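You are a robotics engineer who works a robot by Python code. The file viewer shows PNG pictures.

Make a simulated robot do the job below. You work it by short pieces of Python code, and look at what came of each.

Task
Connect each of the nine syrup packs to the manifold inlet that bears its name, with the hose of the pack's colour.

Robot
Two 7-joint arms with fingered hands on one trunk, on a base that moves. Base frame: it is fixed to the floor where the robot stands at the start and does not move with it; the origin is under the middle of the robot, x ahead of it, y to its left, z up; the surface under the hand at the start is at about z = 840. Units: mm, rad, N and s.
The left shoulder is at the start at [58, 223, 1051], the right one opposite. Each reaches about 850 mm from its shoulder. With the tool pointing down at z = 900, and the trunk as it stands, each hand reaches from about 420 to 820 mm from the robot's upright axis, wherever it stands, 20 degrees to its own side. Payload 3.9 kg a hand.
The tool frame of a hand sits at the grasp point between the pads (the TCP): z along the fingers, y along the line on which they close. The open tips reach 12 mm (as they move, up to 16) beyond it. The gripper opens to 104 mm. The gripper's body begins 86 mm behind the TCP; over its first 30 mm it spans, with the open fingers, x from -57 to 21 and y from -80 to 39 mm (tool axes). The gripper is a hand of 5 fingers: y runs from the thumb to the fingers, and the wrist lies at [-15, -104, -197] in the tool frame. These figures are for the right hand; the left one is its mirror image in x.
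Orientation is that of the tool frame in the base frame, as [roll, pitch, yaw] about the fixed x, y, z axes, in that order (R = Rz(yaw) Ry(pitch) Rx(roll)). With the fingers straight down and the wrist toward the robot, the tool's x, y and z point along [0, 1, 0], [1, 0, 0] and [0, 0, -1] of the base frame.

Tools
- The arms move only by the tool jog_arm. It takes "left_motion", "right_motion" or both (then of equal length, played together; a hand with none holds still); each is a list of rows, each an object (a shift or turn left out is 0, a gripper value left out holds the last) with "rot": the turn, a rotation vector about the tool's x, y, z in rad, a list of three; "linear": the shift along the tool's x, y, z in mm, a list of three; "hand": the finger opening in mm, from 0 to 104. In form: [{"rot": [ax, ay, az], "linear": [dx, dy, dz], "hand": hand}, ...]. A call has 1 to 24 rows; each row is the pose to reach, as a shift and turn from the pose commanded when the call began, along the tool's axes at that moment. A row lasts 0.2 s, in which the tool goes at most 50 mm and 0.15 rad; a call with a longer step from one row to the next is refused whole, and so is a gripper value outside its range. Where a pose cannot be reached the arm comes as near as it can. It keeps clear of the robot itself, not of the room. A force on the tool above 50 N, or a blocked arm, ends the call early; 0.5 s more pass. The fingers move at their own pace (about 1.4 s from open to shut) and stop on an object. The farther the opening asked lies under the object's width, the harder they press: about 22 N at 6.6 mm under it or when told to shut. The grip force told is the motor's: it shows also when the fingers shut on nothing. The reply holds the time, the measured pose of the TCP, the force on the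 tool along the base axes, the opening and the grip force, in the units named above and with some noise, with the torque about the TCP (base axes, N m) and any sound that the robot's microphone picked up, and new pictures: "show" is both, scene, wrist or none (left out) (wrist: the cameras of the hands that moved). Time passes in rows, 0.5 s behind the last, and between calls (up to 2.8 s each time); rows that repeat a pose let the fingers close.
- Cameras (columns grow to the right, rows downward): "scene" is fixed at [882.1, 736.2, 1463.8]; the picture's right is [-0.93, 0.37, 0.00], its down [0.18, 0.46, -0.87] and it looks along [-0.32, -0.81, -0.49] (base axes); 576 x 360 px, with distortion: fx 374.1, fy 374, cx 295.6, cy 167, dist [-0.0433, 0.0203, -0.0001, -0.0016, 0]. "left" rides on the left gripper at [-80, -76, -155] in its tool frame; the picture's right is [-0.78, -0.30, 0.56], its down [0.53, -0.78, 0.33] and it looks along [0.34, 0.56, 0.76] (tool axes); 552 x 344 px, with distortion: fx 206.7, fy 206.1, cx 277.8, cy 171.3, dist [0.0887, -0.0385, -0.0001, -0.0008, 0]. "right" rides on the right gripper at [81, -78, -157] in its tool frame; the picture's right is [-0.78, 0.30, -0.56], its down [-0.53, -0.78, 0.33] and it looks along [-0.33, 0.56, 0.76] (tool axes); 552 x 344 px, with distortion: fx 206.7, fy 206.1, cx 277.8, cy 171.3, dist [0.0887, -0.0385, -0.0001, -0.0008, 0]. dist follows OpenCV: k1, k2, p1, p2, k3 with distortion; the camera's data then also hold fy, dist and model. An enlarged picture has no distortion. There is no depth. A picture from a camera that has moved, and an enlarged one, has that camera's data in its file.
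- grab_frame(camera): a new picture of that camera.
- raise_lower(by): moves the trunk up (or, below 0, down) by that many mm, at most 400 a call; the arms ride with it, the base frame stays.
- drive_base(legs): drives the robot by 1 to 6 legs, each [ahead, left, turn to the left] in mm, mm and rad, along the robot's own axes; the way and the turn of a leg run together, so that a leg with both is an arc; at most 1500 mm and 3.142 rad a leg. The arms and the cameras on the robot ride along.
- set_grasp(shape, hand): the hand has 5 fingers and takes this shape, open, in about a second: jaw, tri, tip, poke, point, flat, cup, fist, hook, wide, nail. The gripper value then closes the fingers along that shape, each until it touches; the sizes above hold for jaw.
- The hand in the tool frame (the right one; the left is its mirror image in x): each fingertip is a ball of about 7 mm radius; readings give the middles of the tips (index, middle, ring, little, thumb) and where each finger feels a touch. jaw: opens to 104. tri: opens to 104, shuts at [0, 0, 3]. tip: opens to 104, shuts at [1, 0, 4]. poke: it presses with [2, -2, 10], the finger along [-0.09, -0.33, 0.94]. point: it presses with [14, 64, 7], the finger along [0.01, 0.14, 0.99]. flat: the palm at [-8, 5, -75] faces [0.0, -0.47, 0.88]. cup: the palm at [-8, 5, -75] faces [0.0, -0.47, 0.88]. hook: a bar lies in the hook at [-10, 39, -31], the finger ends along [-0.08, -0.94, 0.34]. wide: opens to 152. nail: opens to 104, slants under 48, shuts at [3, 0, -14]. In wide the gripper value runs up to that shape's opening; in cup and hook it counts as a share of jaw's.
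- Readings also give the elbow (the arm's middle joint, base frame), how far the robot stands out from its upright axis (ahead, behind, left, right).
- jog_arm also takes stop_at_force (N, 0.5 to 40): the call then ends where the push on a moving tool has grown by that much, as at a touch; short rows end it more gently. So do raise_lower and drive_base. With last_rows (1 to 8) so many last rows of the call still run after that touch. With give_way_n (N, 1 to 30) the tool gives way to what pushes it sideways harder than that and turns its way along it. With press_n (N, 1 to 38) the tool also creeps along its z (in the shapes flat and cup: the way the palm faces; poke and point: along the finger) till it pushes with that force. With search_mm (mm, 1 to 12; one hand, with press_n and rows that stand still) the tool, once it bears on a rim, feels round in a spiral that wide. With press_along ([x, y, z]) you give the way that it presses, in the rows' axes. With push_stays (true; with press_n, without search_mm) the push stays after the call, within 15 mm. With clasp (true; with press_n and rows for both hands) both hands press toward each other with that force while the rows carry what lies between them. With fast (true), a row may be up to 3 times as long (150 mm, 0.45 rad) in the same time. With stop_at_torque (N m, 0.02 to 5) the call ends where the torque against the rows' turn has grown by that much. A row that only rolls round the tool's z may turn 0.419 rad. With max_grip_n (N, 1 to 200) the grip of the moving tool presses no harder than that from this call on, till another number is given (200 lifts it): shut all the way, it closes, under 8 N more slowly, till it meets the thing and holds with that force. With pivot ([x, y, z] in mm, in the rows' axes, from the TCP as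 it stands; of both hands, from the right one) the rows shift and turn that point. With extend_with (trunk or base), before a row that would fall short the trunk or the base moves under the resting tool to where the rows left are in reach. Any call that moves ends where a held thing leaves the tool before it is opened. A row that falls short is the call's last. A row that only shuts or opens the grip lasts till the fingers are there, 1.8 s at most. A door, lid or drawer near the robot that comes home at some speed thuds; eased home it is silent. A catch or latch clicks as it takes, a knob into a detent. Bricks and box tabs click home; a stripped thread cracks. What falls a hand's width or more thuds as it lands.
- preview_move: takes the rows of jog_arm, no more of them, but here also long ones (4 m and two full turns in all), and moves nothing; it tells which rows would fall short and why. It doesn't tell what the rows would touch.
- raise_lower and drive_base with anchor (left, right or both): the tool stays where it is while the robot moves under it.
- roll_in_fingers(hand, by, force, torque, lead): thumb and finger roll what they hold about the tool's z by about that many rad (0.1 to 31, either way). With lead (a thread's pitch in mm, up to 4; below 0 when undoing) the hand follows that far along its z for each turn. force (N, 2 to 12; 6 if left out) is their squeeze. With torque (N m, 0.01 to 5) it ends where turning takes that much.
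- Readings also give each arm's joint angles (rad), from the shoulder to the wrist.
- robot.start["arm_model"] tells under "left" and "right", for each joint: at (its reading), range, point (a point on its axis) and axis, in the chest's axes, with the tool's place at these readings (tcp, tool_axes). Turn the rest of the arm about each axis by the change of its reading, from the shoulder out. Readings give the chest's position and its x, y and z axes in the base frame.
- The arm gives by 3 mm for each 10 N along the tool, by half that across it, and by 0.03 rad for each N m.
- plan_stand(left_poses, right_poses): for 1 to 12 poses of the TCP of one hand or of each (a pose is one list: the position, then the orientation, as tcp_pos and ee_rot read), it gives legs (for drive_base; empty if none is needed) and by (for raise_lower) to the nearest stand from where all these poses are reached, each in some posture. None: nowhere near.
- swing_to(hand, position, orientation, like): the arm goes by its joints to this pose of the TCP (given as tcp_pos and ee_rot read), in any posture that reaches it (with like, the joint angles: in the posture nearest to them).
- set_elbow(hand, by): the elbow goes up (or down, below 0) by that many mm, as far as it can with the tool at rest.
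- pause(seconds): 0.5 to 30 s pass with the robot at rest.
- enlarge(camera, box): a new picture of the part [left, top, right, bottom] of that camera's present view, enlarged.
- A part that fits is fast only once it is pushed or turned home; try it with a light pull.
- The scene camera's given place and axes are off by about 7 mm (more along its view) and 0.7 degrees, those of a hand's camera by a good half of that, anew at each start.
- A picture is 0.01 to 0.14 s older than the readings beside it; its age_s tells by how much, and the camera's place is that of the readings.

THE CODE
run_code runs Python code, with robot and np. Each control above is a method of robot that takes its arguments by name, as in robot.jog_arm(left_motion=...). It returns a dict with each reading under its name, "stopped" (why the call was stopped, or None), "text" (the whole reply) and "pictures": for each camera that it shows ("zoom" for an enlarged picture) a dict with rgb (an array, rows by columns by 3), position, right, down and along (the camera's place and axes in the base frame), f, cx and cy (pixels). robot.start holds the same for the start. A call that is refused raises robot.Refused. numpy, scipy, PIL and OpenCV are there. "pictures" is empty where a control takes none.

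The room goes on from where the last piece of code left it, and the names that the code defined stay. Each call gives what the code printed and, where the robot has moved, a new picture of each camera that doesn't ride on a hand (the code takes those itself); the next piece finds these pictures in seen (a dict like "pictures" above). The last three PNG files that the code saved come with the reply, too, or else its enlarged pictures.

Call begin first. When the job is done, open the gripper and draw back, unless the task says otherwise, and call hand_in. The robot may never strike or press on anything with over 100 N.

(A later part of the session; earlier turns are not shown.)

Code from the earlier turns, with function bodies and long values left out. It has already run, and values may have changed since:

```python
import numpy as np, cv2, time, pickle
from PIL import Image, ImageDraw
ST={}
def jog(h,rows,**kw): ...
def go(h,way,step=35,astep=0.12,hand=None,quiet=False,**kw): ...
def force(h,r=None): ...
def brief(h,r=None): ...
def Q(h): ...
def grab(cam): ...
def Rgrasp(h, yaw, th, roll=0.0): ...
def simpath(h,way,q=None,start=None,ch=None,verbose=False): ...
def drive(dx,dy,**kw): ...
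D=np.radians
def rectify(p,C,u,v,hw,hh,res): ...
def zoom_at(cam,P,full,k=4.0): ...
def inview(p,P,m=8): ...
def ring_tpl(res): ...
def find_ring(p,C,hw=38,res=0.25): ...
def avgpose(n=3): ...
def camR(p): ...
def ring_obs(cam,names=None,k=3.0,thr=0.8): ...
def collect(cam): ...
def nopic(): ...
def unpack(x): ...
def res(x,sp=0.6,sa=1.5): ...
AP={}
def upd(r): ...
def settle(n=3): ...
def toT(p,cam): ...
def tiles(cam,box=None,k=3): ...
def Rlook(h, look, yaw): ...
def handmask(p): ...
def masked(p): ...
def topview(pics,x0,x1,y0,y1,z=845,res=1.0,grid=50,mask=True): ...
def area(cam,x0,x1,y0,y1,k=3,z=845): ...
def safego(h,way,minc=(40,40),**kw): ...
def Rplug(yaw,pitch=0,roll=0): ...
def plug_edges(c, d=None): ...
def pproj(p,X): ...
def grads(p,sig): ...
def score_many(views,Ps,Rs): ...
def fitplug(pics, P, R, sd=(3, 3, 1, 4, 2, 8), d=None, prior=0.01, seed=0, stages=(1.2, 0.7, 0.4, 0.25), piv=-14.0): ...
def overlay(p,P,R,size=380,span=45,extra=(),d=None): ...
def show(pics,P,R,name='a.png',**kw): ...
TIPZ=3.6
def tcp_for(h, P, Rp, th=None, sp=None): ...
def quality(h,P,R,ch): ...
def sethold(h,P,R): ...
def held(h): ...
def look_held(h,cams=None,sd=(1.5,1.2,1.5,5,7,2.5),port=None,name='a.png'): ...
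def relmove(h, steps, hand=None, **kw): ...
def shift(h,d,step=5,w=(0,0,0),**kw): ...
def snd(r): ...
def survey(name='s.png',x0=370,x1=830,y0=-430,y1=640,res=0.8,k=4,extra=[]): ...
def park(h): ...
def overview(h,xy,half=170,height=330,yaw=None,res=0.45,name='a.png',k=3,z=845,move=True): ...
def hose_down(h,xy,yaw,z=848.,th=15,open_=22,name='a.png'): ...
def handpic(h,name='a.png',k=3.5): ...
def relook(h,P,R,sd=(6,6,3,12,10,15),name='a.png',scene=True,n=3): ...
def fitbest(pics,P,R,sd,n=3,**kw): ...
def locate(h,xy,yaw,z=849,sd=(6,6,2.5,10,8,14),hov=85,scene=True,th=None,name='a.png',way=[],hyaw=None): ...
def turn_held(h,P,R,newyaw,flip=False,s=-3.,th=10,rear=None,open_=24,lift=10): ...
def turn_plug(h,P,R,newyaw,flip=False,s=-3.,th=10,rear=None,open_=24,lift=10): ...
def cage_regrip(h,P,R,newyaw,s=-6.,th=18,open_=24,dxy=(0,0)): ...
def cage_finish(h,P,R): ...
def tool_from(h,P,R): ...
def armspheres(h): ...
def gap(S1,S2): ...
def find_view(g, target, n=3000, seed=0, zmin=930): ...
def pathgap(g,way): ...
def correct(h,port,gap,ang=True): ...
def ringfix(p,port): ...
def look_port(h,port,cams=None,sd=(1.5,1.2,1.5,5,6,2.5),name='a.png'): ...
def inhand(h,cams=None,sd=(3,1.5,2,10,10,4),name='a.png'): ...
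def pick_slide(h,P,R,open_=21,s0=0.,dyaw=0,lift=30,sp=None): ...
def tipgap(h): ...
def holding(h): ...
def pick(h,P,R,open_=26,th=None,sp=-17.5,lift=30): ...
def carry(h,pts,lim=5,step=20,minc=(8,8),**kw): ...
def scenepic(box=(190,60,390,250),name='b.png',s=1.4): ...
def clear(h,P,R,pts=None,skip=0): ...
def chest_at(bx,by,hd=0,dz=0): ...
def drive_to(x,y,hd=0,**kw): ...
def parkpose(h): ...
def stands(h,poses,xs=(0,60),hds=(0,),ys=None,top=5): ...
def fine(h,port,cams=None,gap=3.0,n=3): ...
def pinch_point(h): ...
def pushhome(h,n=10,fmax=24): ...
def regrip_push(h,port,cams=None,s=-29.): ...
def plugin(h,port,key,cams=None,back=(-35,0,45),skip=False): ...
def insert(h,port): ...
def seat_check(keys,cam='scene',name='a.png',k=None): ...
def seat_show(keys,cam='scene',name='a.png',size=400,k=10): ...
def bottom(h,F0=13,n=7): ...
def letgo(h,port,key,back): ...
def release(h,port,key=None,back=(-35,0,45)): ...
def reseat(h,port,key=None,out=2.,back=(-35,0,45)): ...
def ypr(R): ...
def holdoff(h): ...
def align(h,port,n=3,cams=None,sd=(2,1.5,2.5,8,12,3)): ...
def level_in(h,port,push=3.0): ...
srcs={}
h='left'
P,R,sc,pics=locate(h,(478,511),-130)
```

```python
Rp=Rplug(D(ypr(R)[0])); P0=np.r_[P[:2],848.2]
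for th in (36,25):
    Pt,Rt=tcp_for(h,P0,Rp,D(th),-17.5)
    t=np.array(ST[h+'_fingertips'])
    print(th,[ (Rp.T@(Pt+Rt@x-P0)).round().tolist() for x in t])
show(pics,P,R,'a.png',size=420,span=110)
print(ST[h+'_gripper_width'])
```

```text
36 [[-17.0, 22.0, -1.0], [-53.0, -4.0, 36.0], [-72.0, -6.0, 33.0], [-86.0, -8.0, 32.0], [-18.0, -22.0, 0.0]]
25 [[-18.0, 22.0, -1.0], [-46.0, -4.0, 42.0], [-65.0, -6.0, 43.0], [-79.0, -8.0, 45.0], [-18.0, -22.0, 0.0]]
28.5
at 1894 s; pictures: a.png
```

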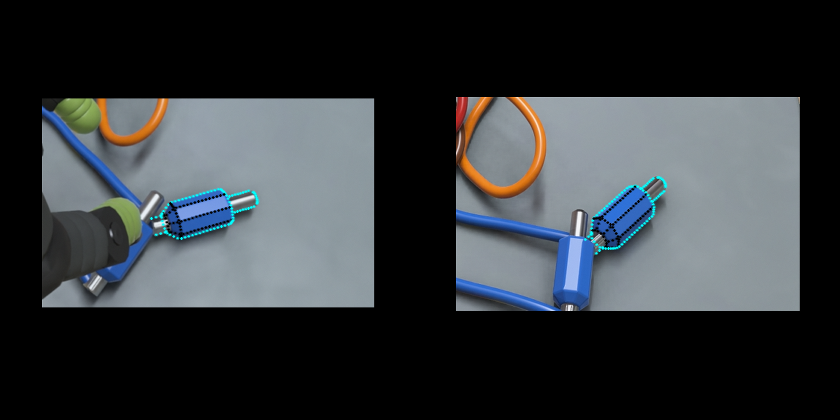

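```python
ok=pick(h,P,R,open_=23,sp=-15.5,lift=0); print(ok)
if ok:
    r=shift(h,[-6,-10,4],4,stop_at_force=4); r=shift(h,[-12,-28,10],6,stop_at_force=4); brief(h,r)
    inhand(h,cams=[h]); 
    g=grab(h); Image.fromarray(g['rgb']).resize((1104,688)).save('b.png')
```

```text
down [1.4 1.3 2. ] [ 0.  -0.9  1.5] stopped
 grip 26.4 11.6 9.9 [[0.2, 7.6, 5.2], None, None, None, [-1.3, -9.2, 3.1]]
True
left t 1904.5 pos [460.5 480.2 867. ] F [ 0.4 -0.2 -0.9] w 11.2 g 10.0 q [1.57, 0.75, -1.53, 1.63, 2.01, -0.8, 0.13] stop: None
 inhand: pinch at -17.7 off axis 5.7 tilt 33.1 skew -3.9 roll -1.0 w 11.2 [0.44]
at 1906 s; pictures: scene, a.png, b.png
```

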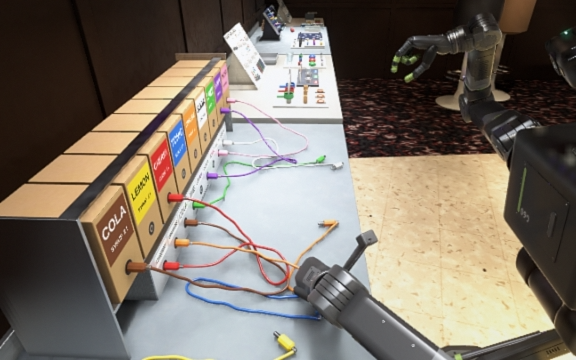

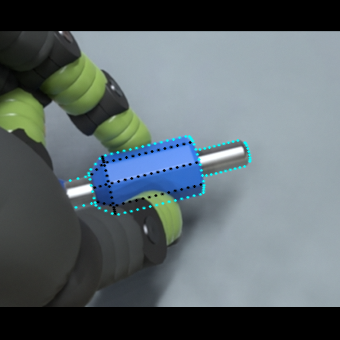

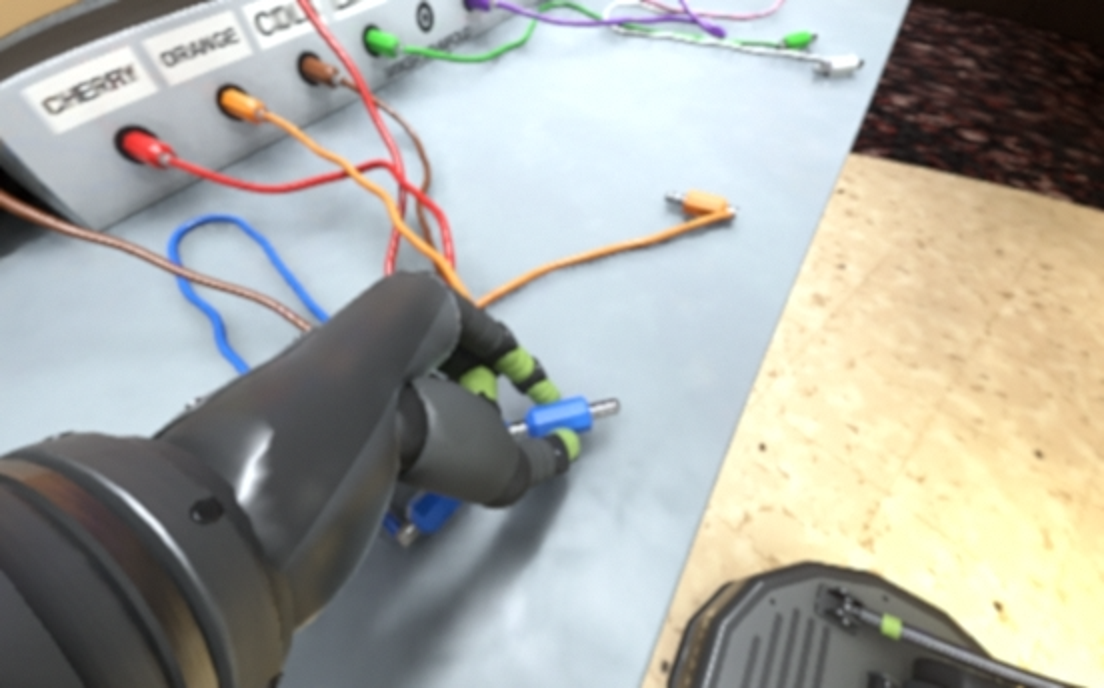

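```python
ok=carry(h,[(410,445,880,-130),(400,380,905,-120),(400,330,930,-115)],lim=4); print(ok)
settle(1); scenepic((130,150,390,350),'b.png',1.4)
g=grab(h); Image.fromarray(g['rgb']).resize((1104,688)).save('c.png')
```

```text
left t 1913.0 pos [405.4 348.3 937.3] F [0.3 0.7 0. ] w 11.2 g 10.3 q [1.87, 0.51, -1.66, 1.98, 1.21, -0.78, 1.49] stop: None
True
at 1914 s; pictures: scene, b.png, c.png
```

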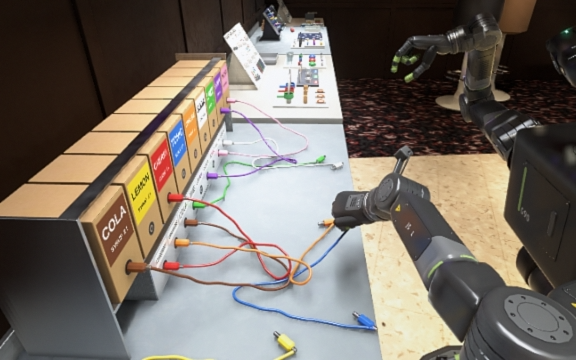

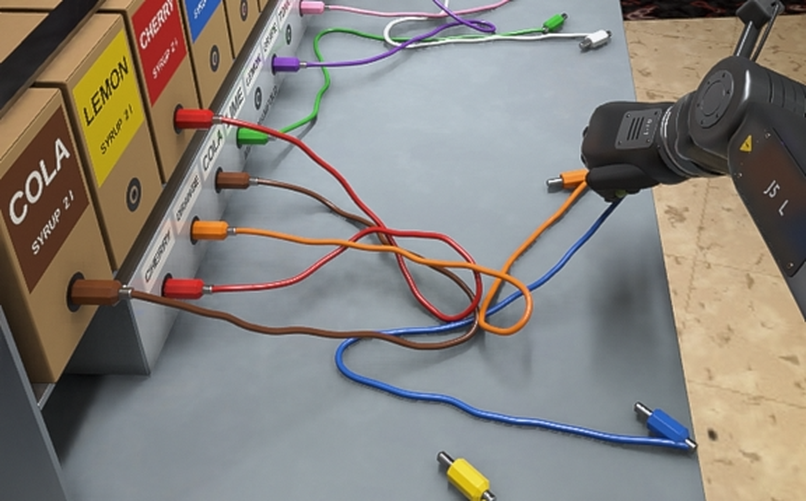

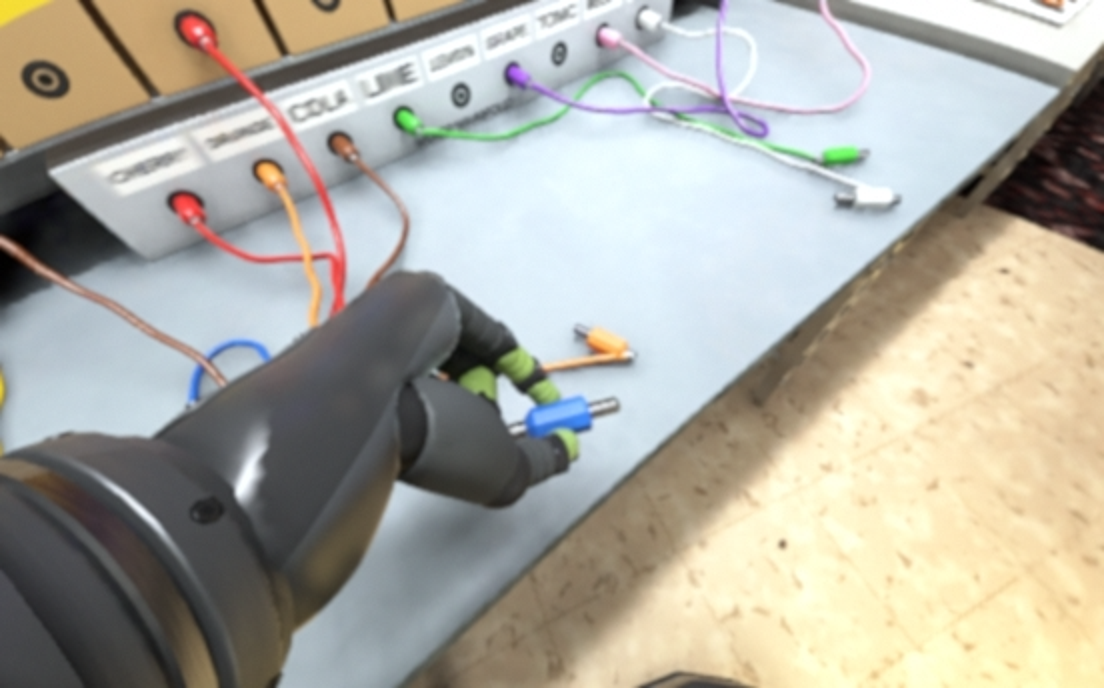

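```python
Pn,Rn=held(h); print(Pn.round(),ypr(Rn).round())
ok=carry(h,[(412,325,868,-118)],lim=4)
r=shift(h,[0,0,-24],3,stop_at_force=2.5); brief(h,r); Pn,Rn=held(h); print(Pn.round(),ypr(Rn).round())
jog(h,[{'hand':26}]); upd(robot.pause(seconds=0.5)); shift(h,[0,0,70],15)
park(h)
survey(res=0.9); scenepic((200,180,400,360),'b.png',1.4)
```

```text
[399. 331. 928.] [-116.   -0.   -1.]
left t 1916.7 pos [418.9 341.3 877.3] F [-0.5 -0.2 -0.3] w 11.2 g 10.0 q [1.75, 0.48, -1.73, 1.9, 1.11, -0.67, 1.44] stop: None
left t 1918.7 pos [420.9 342.7 853.4] F [-0.5 -0.2 -0.7] w 11.2 g 9.9 q [1.7, 0.48, -1.74, 1.89, 1.04, -0.65, 1.45] stop: None
[413. 324. 845.] [-118.    0.   -1.]
at 1926 s; pictures: scene, s.png, b.png
```

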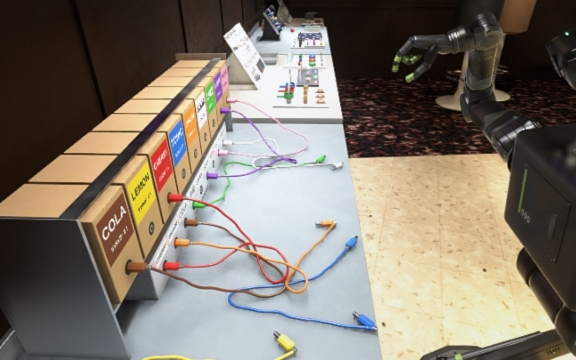

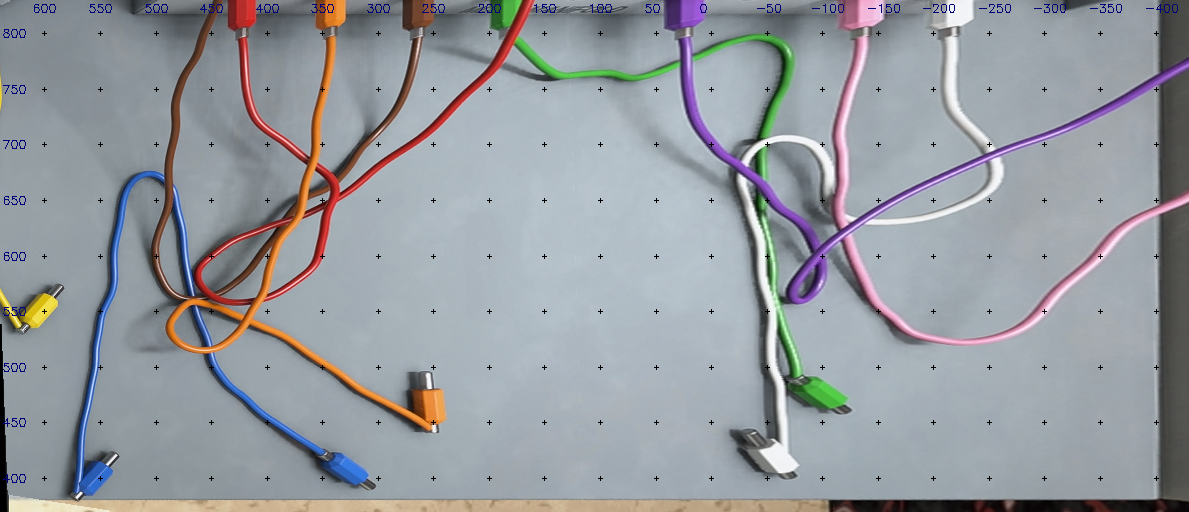

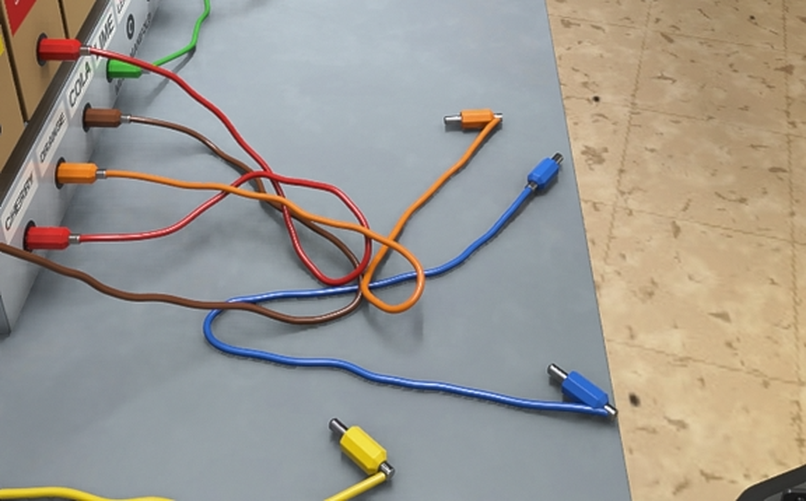

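```python
def steep(h,G,hy,th=10):
    Rt=Rgrasp(h,D(hy),D(th)); return np.array(G,float)-TIPZ*Rt[:,2],Rt
for bx,by in [(-120,440),(-80,440),(-80,380),(-120,380),(-120,320),(-60,320)]:
    ch=chest_at(bx,by,0); out=[]
    for hh,G,hy in [('left',(420,538,848),-42),('left',(420,538,930),-42),('left',(430,640,900),-70),('right',(410,328,848),62),('right',(410,328,930),62),('right',(400,80,900),80)]:
        m,q,pts=quality(hh,*steep(hh,G,hy),ch); out.append(round(m,2))
    print(bx,by,out)
print(ST.get('left_gripper_width'),ST.get('right_gripper_width'))
```

```text
-120 440 [0.32, 0.34, 0.52, 0.44, 0.44, 0.58]
-80 440 [0.3, 0.33, 0.37, 0.36, 0.39, 0.44]
-80 380 [0.29, 0.31, 0.38, 0.38, 0.41, 0.34]
-120 380 [0.33, 0.33, 0.53, 0.42, 0.43, 0.49]
-120 320 [0.35, 0.33, 0.58, 0.41, 0.44, 0.43]
-60 320 [0.28, 0.28, 0.36, 0.36, 0.41, 0.22]
24.0 29.2
at 1926 s; pictures: none, as the robot has not moved
```

```python
drive_to(-120,380,0)
h='left'
P1,R1,sc,pics=locate(h,(403,556),-42,th=D(15),hyaw=-50)
show(pics,P1,R1,'a.png',size=420,span=70)
```

```text
base [-123.65  380.16    0.01] 
plug [410.9 549.4 847.3] [-42.8  -0.1   0.3] [0.33, 0.43]
at 1932 s; pictures: scene, a.png
```

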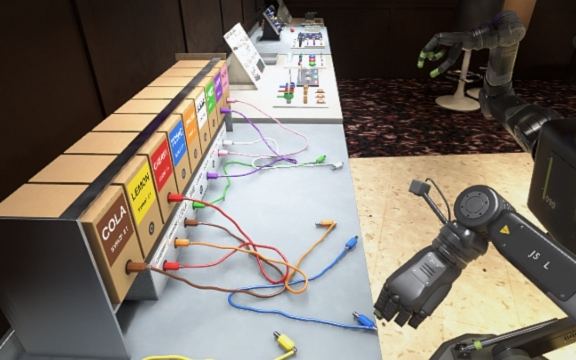

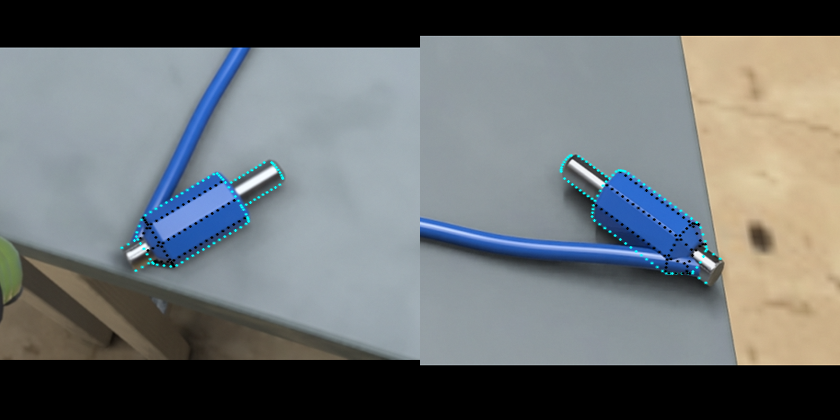

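```python
def steep_pick(h,P,R,s=-3.,flip=False,th=10,open_=24):
    y0=ypr(R)[0]; G=P+s*R[:,0]; G[2]=max(G[2],848.3); hy=y0+(180 if flip else 0)
    Pt,Rt=steep(h,G,hy,th)
    safego(h,[(Pt+[0,0,70],Rt),(Pt+[0,0,30],Rt)],minc=(10,5),step=45,astep=0.14,hand=open_); settle(2)
    r=shift(h,Pt-AP[h][0],6,stop_at_force=4); jog(h,[{'hand':0}]); settle(1); t=ST.get(h+'_touch'); print(' grip',ST[h+'_gripper_width'],round(tipgap(h),1),(AP[h][0]-Pt).round(1),t)
    sethold(h,P,R)
    return bool(t and t[0] and t[4]),G,hy
ok,G1,hy1=steep_pick('left',P1,R1,s=9,open_=15); print(ok,G1,hy1)
if ok:
    r=go('left',[steep('left',G1+[4,0,8],hy1),steep('left',(420,560,862),-60),steep('left',(415,590,870),-80)],step=15,astep=0.1,stop_at_force=4); brief('left',r); print(tipgap('left'))
    settle(1); handpic('left')
```

```text
grip 2.3 15.4 [1.3 0.4 0.4] [[-0.8, 4.3, 3.4], None, None, None, [0.1, -3.2, 3.9]]
True [417.52  543.271 848.3  ] -42.75179557359811
left t 1941.0 pos [414.9 592.1 873.3] F [ 0.  -0.1 -0.5] w 2.0 g 21.5 q [1.87, 0.98, -1.77, 1.99, 1.03, -1.11, 1.4] stop: None
15.38473269186046
at 1942 s; pictures: scene, a.png
```

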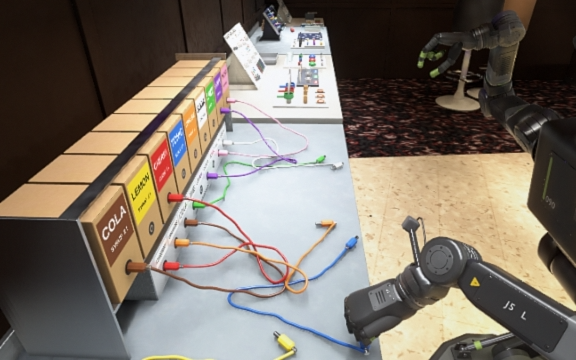

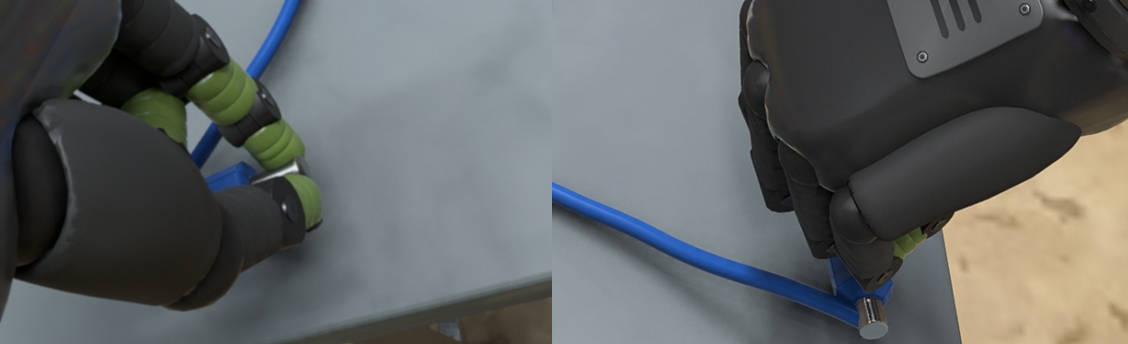

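```python
r=go('left',[steep('left',(430,630,872),-85)],step=15,astep=0.1,stop_at_force=4); brief('left',r); print(tipgap('left'))
h='right'
P2,R2,sc,pics=locate(h,(408,328),-118,th=D(10),hyaw=62)
```

```text
left t 1944.2 pos [430.2 629.4 875.6] F [ 0.8  0.4 -0.7] w 2.0 g 22.1 q [1.86, 1.05, -1.76, 1.9, 1.13, -1.01, 1.14] stop: None
15.38473269186046
plug [398.7 323.6 847.5] [-126.7   -1.    -0.6] [0.38, 0.43]
at 1949 s; pictures: scene, a.png
```

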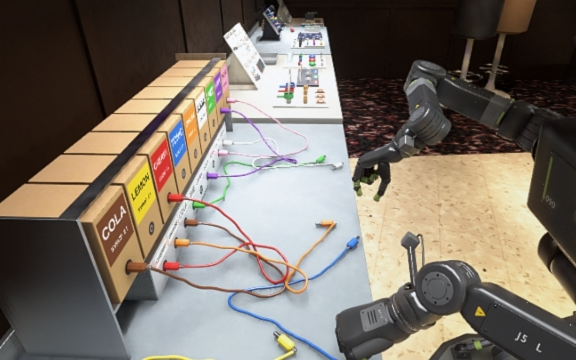

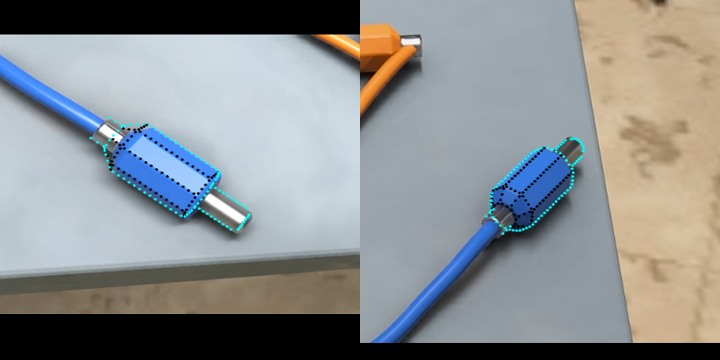

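```python
ok,G2,hy2=steep_pick('right',P2,R2,s=-15,flip=True,open_=25); print(ok,G2,hy2)
if ok:
    r=go('right',[steep('right',G2+[0,-3,15],hy2),steep('right',(400,290,880),65),steep('right',(400,220,900),75)],step=15,astep=0.1,stop_at_force=4); brief('right',r); print(tipgap('right'),tipgap('left'),force('left').round(1))
    settle(1); scenepic((200,150,420,360),'b.png',1.3)
```

```text
grip 12.1 25.8 [ 0.1 -0.5 -0.4] [[2.1, 9.3, 3.5], None, None, None, [-0.7, -7.9, 2.9]]
True [407.65  335.592 848.3  ] 53.25613647043974
right t 1961.3 pos [400.8 220.4 904.3] F [ 1.1 -0.4 -0.5] w 12.3 g 21.8 q [1.98, 0.84, -1.77, 2.05, 1.07, -1.3, 1.64] stop: None
25.741212092673493 16.04057355583023 [-0.2  0.4 -0.5]
at 1962 s; pictures: scene, b.png
```

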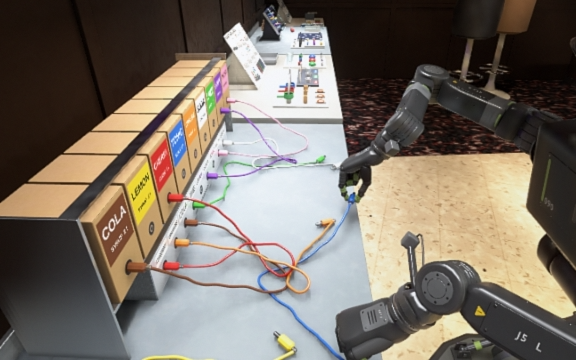

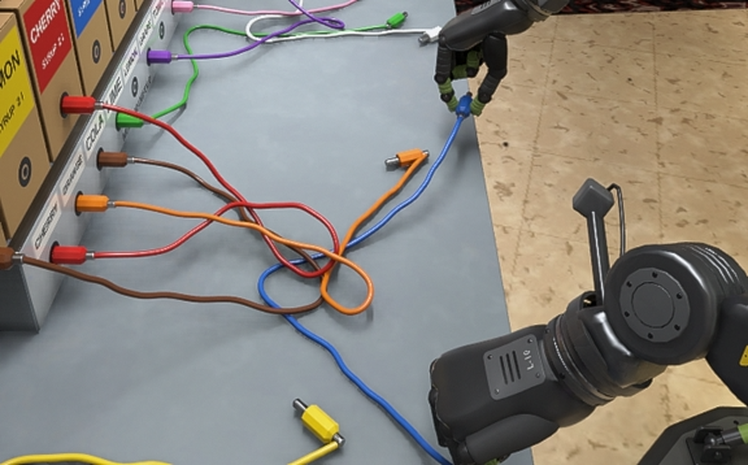

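```python
r=go('right',[steep('right',(398,130,900),82),steep('right',(398,50,900),85)],step=15,astep=0.1,stop_at_force=3); brief('right',r)
r=go('left',[steep('left',(415,655,875),-110)],step=15,astep=0.1,stop_at_force=3); brief('left',r)
print(tipgap('right'),tipgap('left'),force('left').round(1))
settle(1); scenepic((200,150,420,360),'b.png',1.3)
```

```text
right t 1969.0 pos [398.9  50.  902.3] F [-0.7  1.2  0.2] w 12.3 g 22.1 q [1.97, 1.3, -1.78, 1.93, 1.3, -1.0, 0.87] stop: None
left t 1970.7 pos [416.4 654.8 880. ] F [-0.7 -1.9 -0.1] w 2.0 g 21.6 q [1.85, 1.16, -1.72, 1.78, 1.58, -0.86, 0.34] stop: None
26.03247971285102 16.412190591142913 [-0.7 -1.9 -0.1]
at 1971 s; pictures: scene, b.png
```

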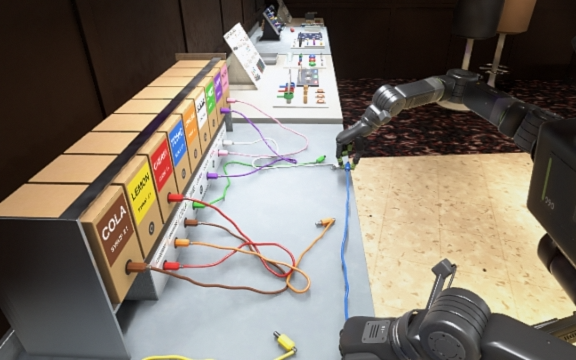

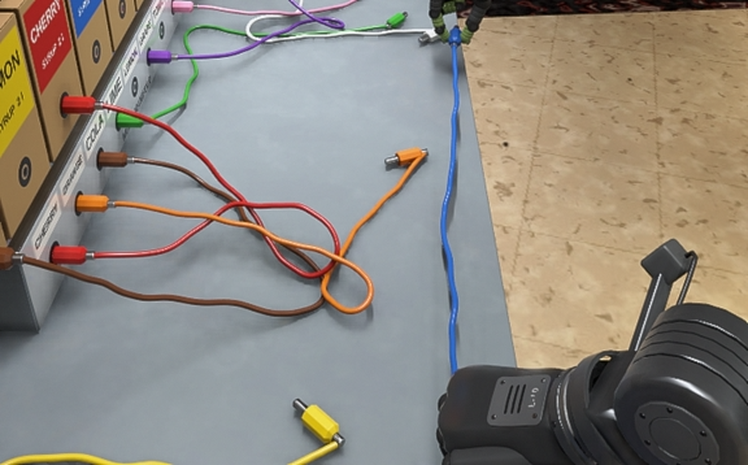

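```python
h='left'
way=[steep(h,(415,620,878),-125),steep(h,(418,600,872),-150),steep(h,(425,590,860),-170)]
print(simpath(h,way)[1:])
r=go(h,way,step=15,astep=0.1,stop_at_force=3); brief(h,r)
settle(1); handpic(h)
for bx,by in [(-120,380),(-60,380),(-20,380),(-20,300)]:
    ch=chest_at(bx,by,0); out=[]
    for hh,G,hy in [('right',(480,60,900),120),('right',(570,80,900),165),('right',(570,80,848),165)]:
        m,q,pts=quality(hh,*steep(hh,G,hy),ch); out.append(round(m,2))
    m,q,pts=quality('right',*tcp_for('right',np.array([585,76,848.]),Rplug(D(-15))),ch); out.append(round(m,2))
    print(bx,by,out)
```

```text
(0.0, 0.52, array([ 11, 303]))
left t 1975.2 pos [425.  589.9 862.3] F [-0.8  0.2 -0.4] w 1.7 g 21.5 q [1.67, 0.78, -1.53, 1.24, 2.16, -1.32, -0.96] stop: None
-120 380 [0.83, -1, -1, 0.07]
-60 380 [0.88, 0.27, 0.33, 0.0]
-20 380 [0.72, 0.36, 0.42, 0.0]
-20 300 [0.59, 0.47, 0.54, 0.03]
at 1976 s; pictures: scene, a.png
```

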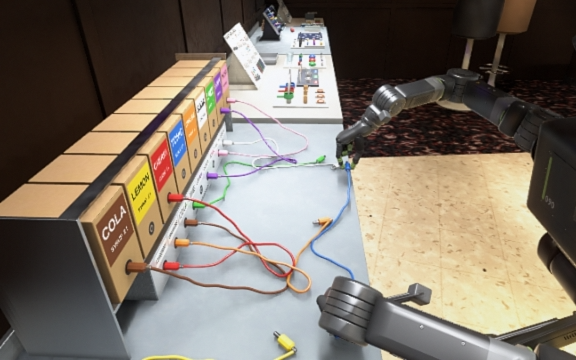

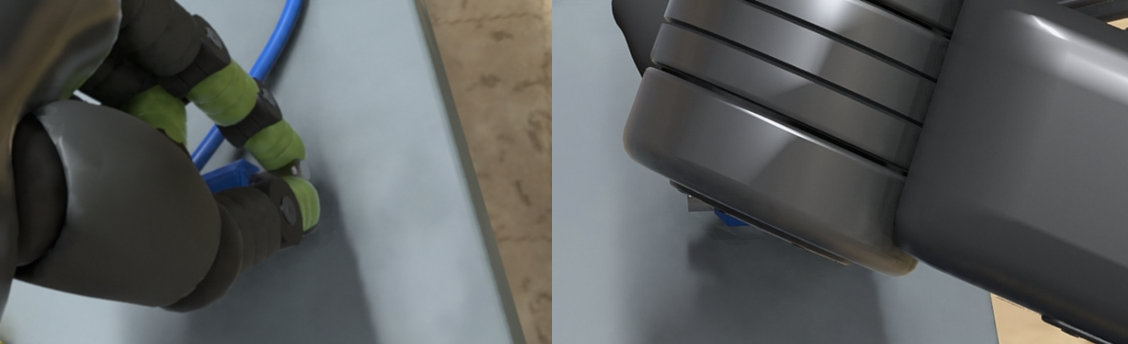

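```python
h='left'
for yw in (-190,-210,-230,-250,-270):
    way=[steep(h,(425,600,875),y_) for y_ in np.arange(-180,yw-1,-10)]
    q,w,m,cl=simpath(h,way); print(yw,q.round(2),w,m,cl)
for yw in (-230,-250,-270):
    way=[steep(h,(425,600,875),y_,th=10-(-180-y_)*0.35) for y_ in np.arange(-180,yw-1,-10)]
    q,w,m,cl=simpath(h,way); print('b',yw,q.round(2),w,m,cl)
```

```text
-190 [ 1.58  0.62 -1.27  1.    2.03 -1.7  -1.24] 0.0 0.31 [ 18 267]
-210 [ 1.66  0.48 -1.43  0.8   2.08 -1.88 -1.6 ] 0.0 0.13 [ 18 239]
-230 [ 1.75  0.35 -1.67  0.65  2.15 -2.01 -1.98] 0.0 0.0 [ 18 222]
-250 [ 1.88  0.21 -2.17  0.61  2.41 -2.01 -2.4 ] 0.0 0.0 [ 18 218]
-270 [ 1.93  0.18 -2.24  0.71  2.31 -2.01 -2.68] 0.0 0.0 [ 18 218]
b -230 [ 1.65  0.58 -1.4   0.98  2.09 -1.83 -1.99] 0.0 0.18 [ 18 261]
b -250 [ 1.68  0.53 -1.46  0.88  2.11 -1.95 -2.39] 0.0 0.06 [ 18 248]
b -270 [ 1.82  0.41 -1.89  0.71  2.35 -2.01 -2.91] 0.0 0.0 [ 18 230]
at 1976 s; pictures: none, as the robot has not moved
```

```python
h='left'
way=[steep(h,(425,600+(-180-y_)*0.6,880),y_,th=10-(-180-y_)*0.35) for y_ in np.arange(-180,-236,-11)]
q,w,m,cl=simpath(h,way); print(q.round(2),w,m,cl)
r=go(h,way,step=15,astep=0.1,stop_at_force=3); brief(h,r)
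r=go('right',[steep('right',(402,-25,905),88)],step=10,astep=0.1,stop_at_force=1.5); brief('right',r)
settle(1); handpic(h); print(force('left').round(1),force('right').round(1),tipgap('left'),tipgap('right'))
```

```text
[ 1.68  0.61 -1.44  0.92  2.11 -1.9  -2.15] 0.0 0.11 [ 20 259]
left t 1980.2 pos [424.2 633.8 885.6] F [-0.3 -0.3  0. ] w 1.9 g 22.1 q [1.71, 0.63, -1.49, 0.94, 2.14, -1.88, -2.15] stop: None
right t 1984.3 pos [401.1 -23.8 908.7] F [-0.5 -0.6  0.5] w 12.2 g 22.1 q [1.95, 1.4, -1.73, 1.78, 1.47, -0.98, 0.52] stop: None
[-0.6 -1.2 -0.2] [ 0.4  0.3 -0.4] 17.184004189943625 24.91224598465582
at 1985 s; pictures: scene, a.png
```

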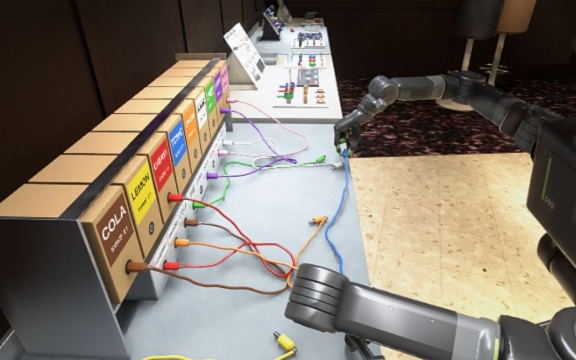

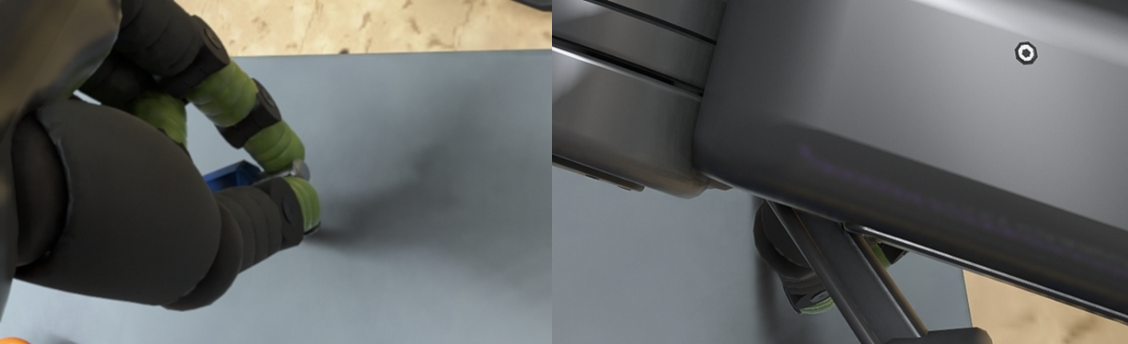

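```python
h='left'
way=[steep(h,(432,610,868),-222,th=3),steep(h,(438,590,856),-212,th=8)]
q,w,m,cl=simpath(h,way); print(q.round(2),w,m,cl)
r=go(h,way,step=12,astep=0.1,stop_at_force=3); brief(h,r)
r=shift(h,[0,0,-8],3,stop_at_force=2.5); jog(h,[{'hand':22}]); upd(robot.pause(seconds=0.5)); shift(h,[0,0,70],15)
safego(h,[steep(h,(420,600,990),-150)],minc=(20,20),step=45,astep=0.14)
park(h); survey(res=0.9)
```

```text
[ 1.65  0.42 -1.43  0.72  2.05 -1.87 -1.7 ] 0.0 0.11 [  7 229]
left t 1988.6 pos [438.1 589.4 859.7] F [ 0.5  1.4 -0.1] w 1.5 g 22.1 q [1.68, 0.44, -1.52, 0.75, 2.13, -1.83, -1.71] stop: None
at 2002 s; pictures: scene, s.png
```

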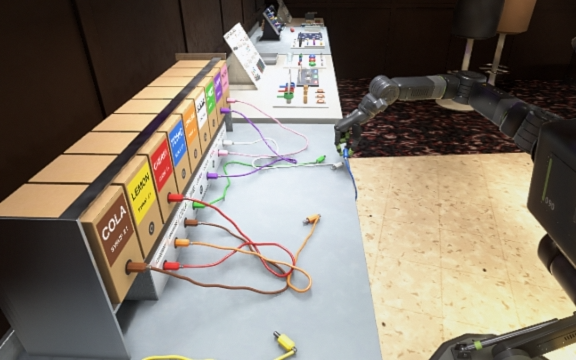

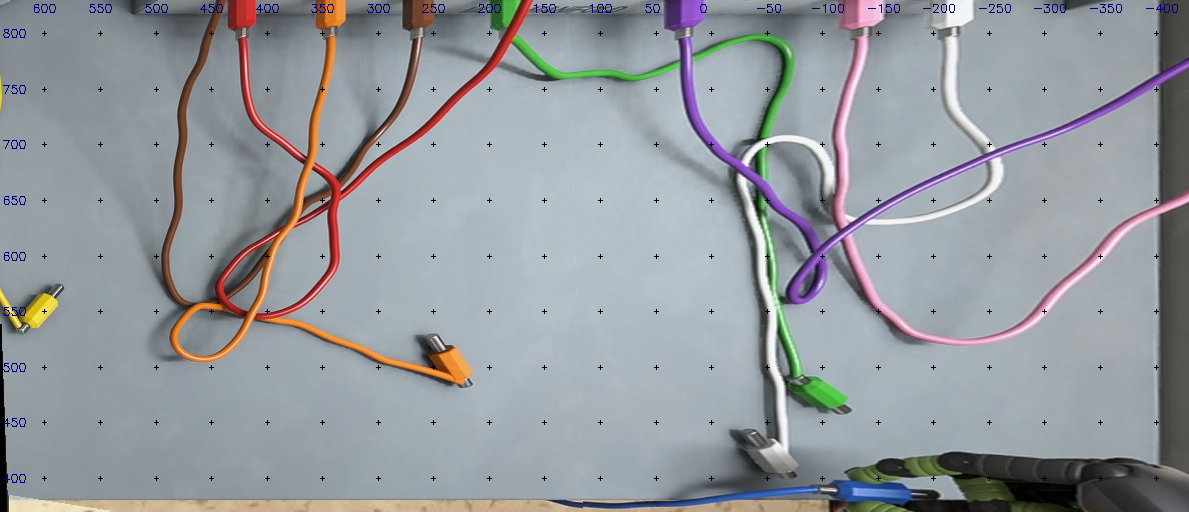

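```python
r=upd(robot.pause(seconds=1.0)); print(r['text'][:1500]); print(tipgap('right'))
g=grab('right'); Image.fromarray(g['rgb']).resize((1104,688)).save('a.png')
g=grab('left'); Image.fromarray(g['rgb']).resize((1104,688)).save('c.png')
scenepic((300,110,480,360),'b.png',1.0)
```

```text
time_s: 2006.3
left_tcp_pos: [483.0, 643.9, 1180.4]
left_ee_rot: [2.602, 0.231, 1.377]
left_wrist_force: [0.3, 0.4, -0.5]
left_mean force: [-0.11, 0.08, 0.07]
left_torque: [0.02, -0.01, -0.01]
left_gripper_width: 21.5
left_grasp_force: 0.0
left_shape: tip
left_fingertips: [[0.1, 16.1, 4.2], [9.0, -2.8, -47.1], [25.4, -7.2, -54.9], [35.7, -8.6, -62.0], [-0.4, -18.9, 3.5]]
left_joint angles: [2.382, 1.766, -0.991, 2.307, 1.583, -1.611, 0.862]
left_elbow: [268.0, 894.8, 1043.6]
right_tcp_pos: [355.7, -184.8, 909.9]
right_ee_rot: [3.136, -0.166, 1.119]
right_wrist_force: [-0.1, 0.6, -0.5]
right_mean force: [-0.23, 0.23, -0.31]
right_torque: [-0.02, 0.03, 0.01]
right_gripper_width: 12.2
right_grasp_force: 21.6
right_shape: tip
right_fingertips: [[2.2, 12.1, 3.9], [-8.1, -3.2, -57.7], [-24.9, -3.6, -66.1], [-37.1, -5.7, -69.5], [2.2, -12.3, 3.0]]
right_touch: [[1.9, 8.4, 3.2], -, -, -, [1.7, -7.9, 3.3]]
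right_joint angles: [2.0, 1.391, -1.777, 1.775, 1.48, -0.976, 0.52]
right_elbow: [-61.0, -147.9, 1082.0]
trunk travel left (down, up): [-190.0, 202.0]
robot x, y, heading: [40.7, 397.7, -0.406]
stands out: [565.0, 420.0, 618.0, 606.0]
chest position: [51.6, 391.3, 1069.9]
chest axes: [[0.9055, -0.3978, -0.1479], [0.4023, 0.9155, 0.0001], [0.1354, -0.0596, 0.989]]
24.416592718886882
at 2008 s; pictures: scene, a.png, c.png, b.png
```

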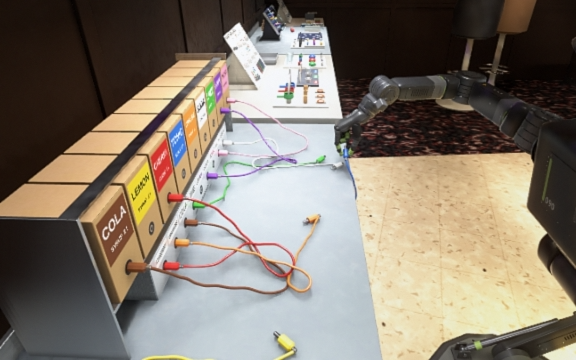

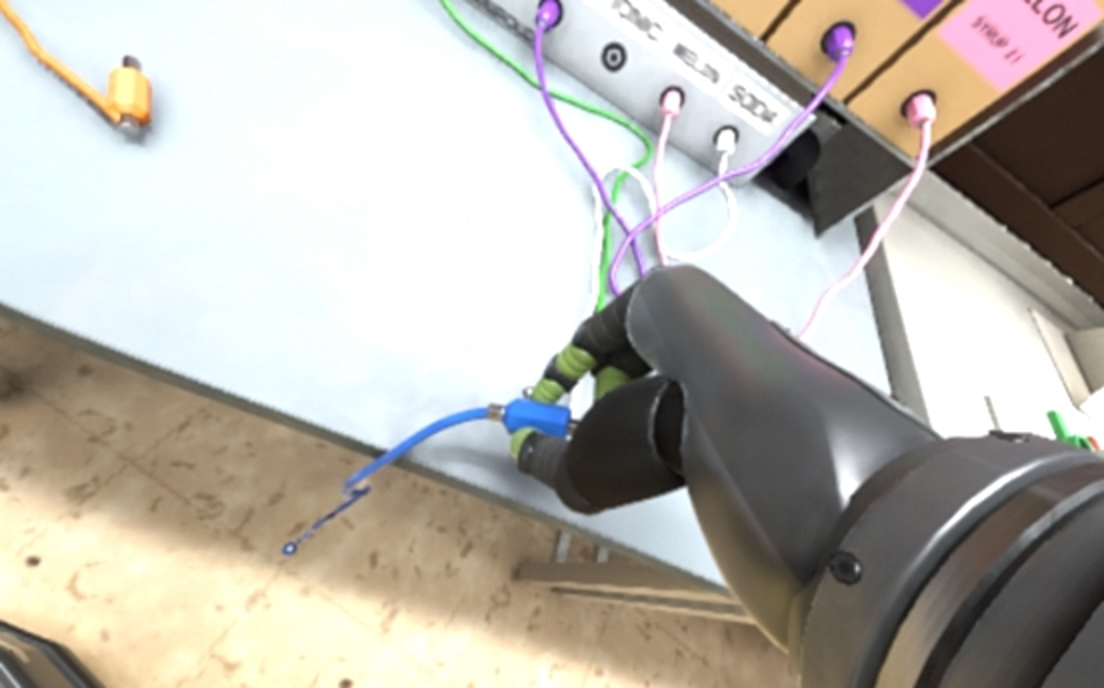

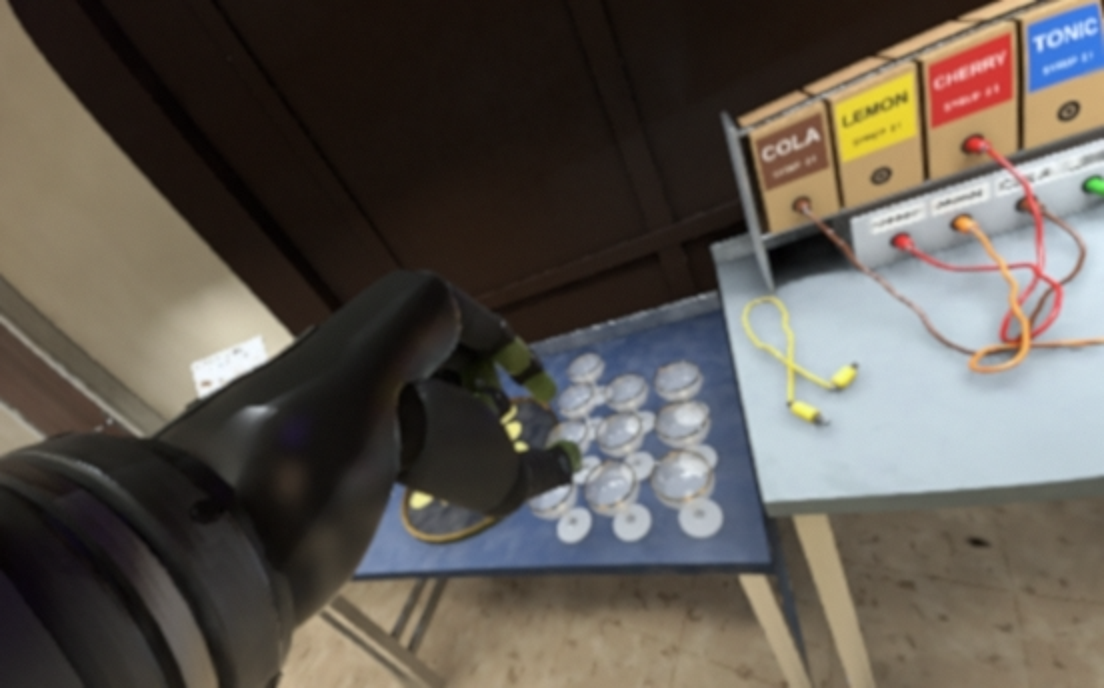

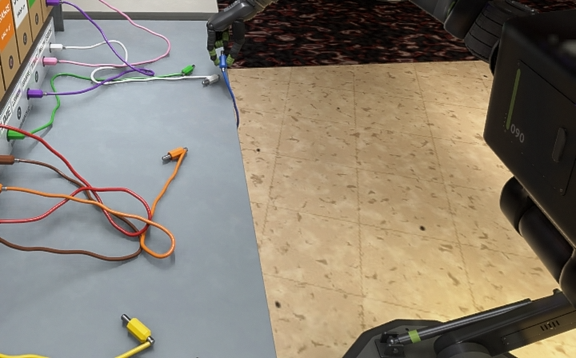

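```python
h='right'
def rolled(G,hy,roll,th=10,h='right'):
    Rt=Rgrasp(h,D(hy),D(th),D(roll)); return np.array(G,float)-TIPZ*Rt[:,2],Rt
way=[rolled((370,-20,930),88,0),rolled((345,0,1050),88,-15),rolled((345,40,1250),88,-50),rolled((345,80,1450),88,-85),rolled((345,100,1620),88,-105)]
for i in range(1,len(way)+1):
    q,w,m,cl=simpath(h,way[:i]); print(q.round(2),w,m,cl)
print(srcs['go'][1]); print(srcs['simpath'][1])
```

```text
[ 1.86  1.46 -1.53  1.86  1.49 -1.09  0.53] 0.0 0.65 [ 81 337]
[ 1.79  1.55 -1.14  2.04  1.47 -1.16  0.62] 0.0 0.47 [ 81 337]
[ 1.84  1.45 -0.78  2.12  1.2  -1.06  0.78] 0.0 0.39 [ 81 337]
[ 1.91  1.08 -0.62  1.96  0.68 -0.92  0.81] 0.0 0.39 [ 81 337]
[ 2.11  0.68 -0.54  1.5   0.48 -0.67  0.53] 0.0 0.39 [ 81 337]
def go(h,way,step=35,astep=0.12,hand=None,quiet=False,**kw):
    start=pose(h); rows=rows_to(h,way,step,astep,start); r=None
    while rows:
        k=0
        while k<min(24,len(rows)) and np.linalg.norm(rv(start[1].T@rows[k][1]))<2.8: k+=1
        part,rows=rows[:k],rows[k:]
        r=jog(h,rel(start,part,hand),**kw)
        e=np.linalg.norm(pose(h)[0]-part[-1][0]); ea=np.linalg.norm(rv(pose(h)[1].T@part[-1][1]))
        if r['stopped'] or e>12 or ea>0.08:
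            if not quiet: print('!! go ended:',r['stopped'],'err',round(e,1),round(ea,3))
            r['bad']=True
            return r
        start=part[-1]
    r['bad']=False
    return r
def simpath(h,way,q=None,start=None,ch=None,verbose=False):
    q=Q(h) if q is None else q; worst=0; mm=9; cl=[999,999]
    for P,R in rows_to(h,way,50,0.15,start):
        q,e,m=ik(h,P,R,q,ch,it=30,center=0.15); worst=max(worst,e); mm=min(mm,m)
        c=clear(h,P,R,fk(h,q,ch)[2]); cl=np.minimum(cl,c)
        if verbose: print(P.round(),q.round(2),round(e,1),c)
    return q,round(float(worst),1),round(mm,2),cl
at 2008 s; pictures: none, as the robot has not moved
```

```python
r=go(h,way[:3],step=14,astep=0.05,stop_at_force=3); brief(h,r); print(tipgap(h))
settle(2); g=grab('right'); Image.fromarray(g['rgb']).resize((1104,688)).save('a.png')
```

```text
right t 2027.9 pos [ 344.1   40.2 1250.8] F [ 0.4 -0.2 -1. ] w 12.2 g 22.1 q [2.31, 1.48, -1.31, 2.13, 1.2, -1.0, 0.83] stop: None
24.416592718886882
at 2030 s; pictures: scene, a.png
```

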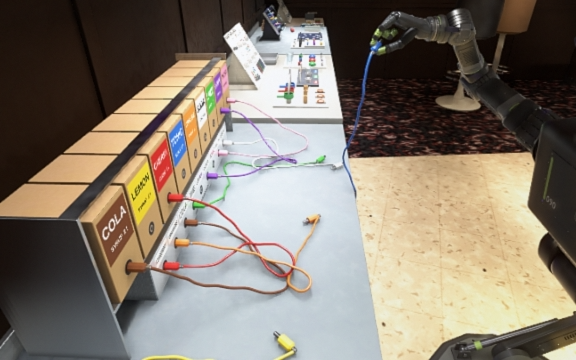

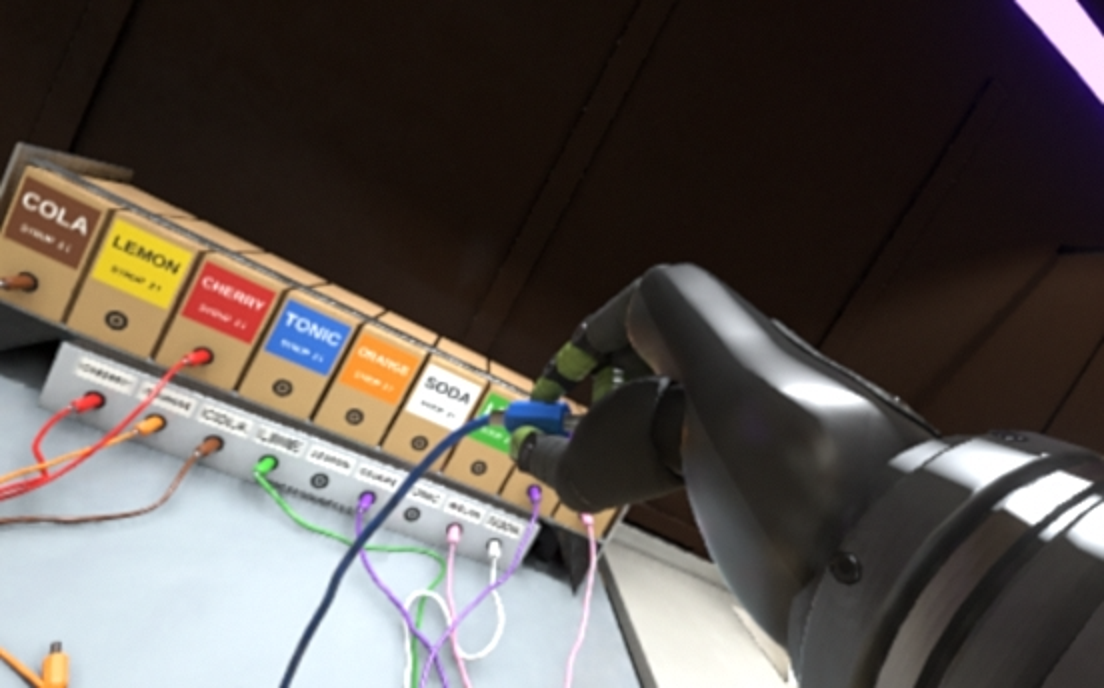

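```python
way=[rolled((310,60,1330),88,-62),rolled((305,80,1450),88,-80),rolled((305,100,1610),88,-100)]
print(simpath(h,way))
r=go(h,way,step=14,astep=0.05,stop_at_force=3); brief(h,r); print(tipgap(h))
settle(3); g=grab('right'); Image.fromarray(g['rgb']).resize((1104,688)).save('a.png')
```

```text
(array([ 2.155,  0.741, -0.534,  1.622,  0.58 , -0.867,  0.54 ]), 0.0, 0.37, array([181, 438]))
right t 2047.2 pos [ 301.   101.  1609.1] F [0.7 0.5 0.2] w 12.2 g 22.0 q [2.53, 0.96, -1.15, 1.62, 0.59, -0.68, 0.95] stop: None
24.416592718886882
at 2049 s; pictures: scene, a.png
```

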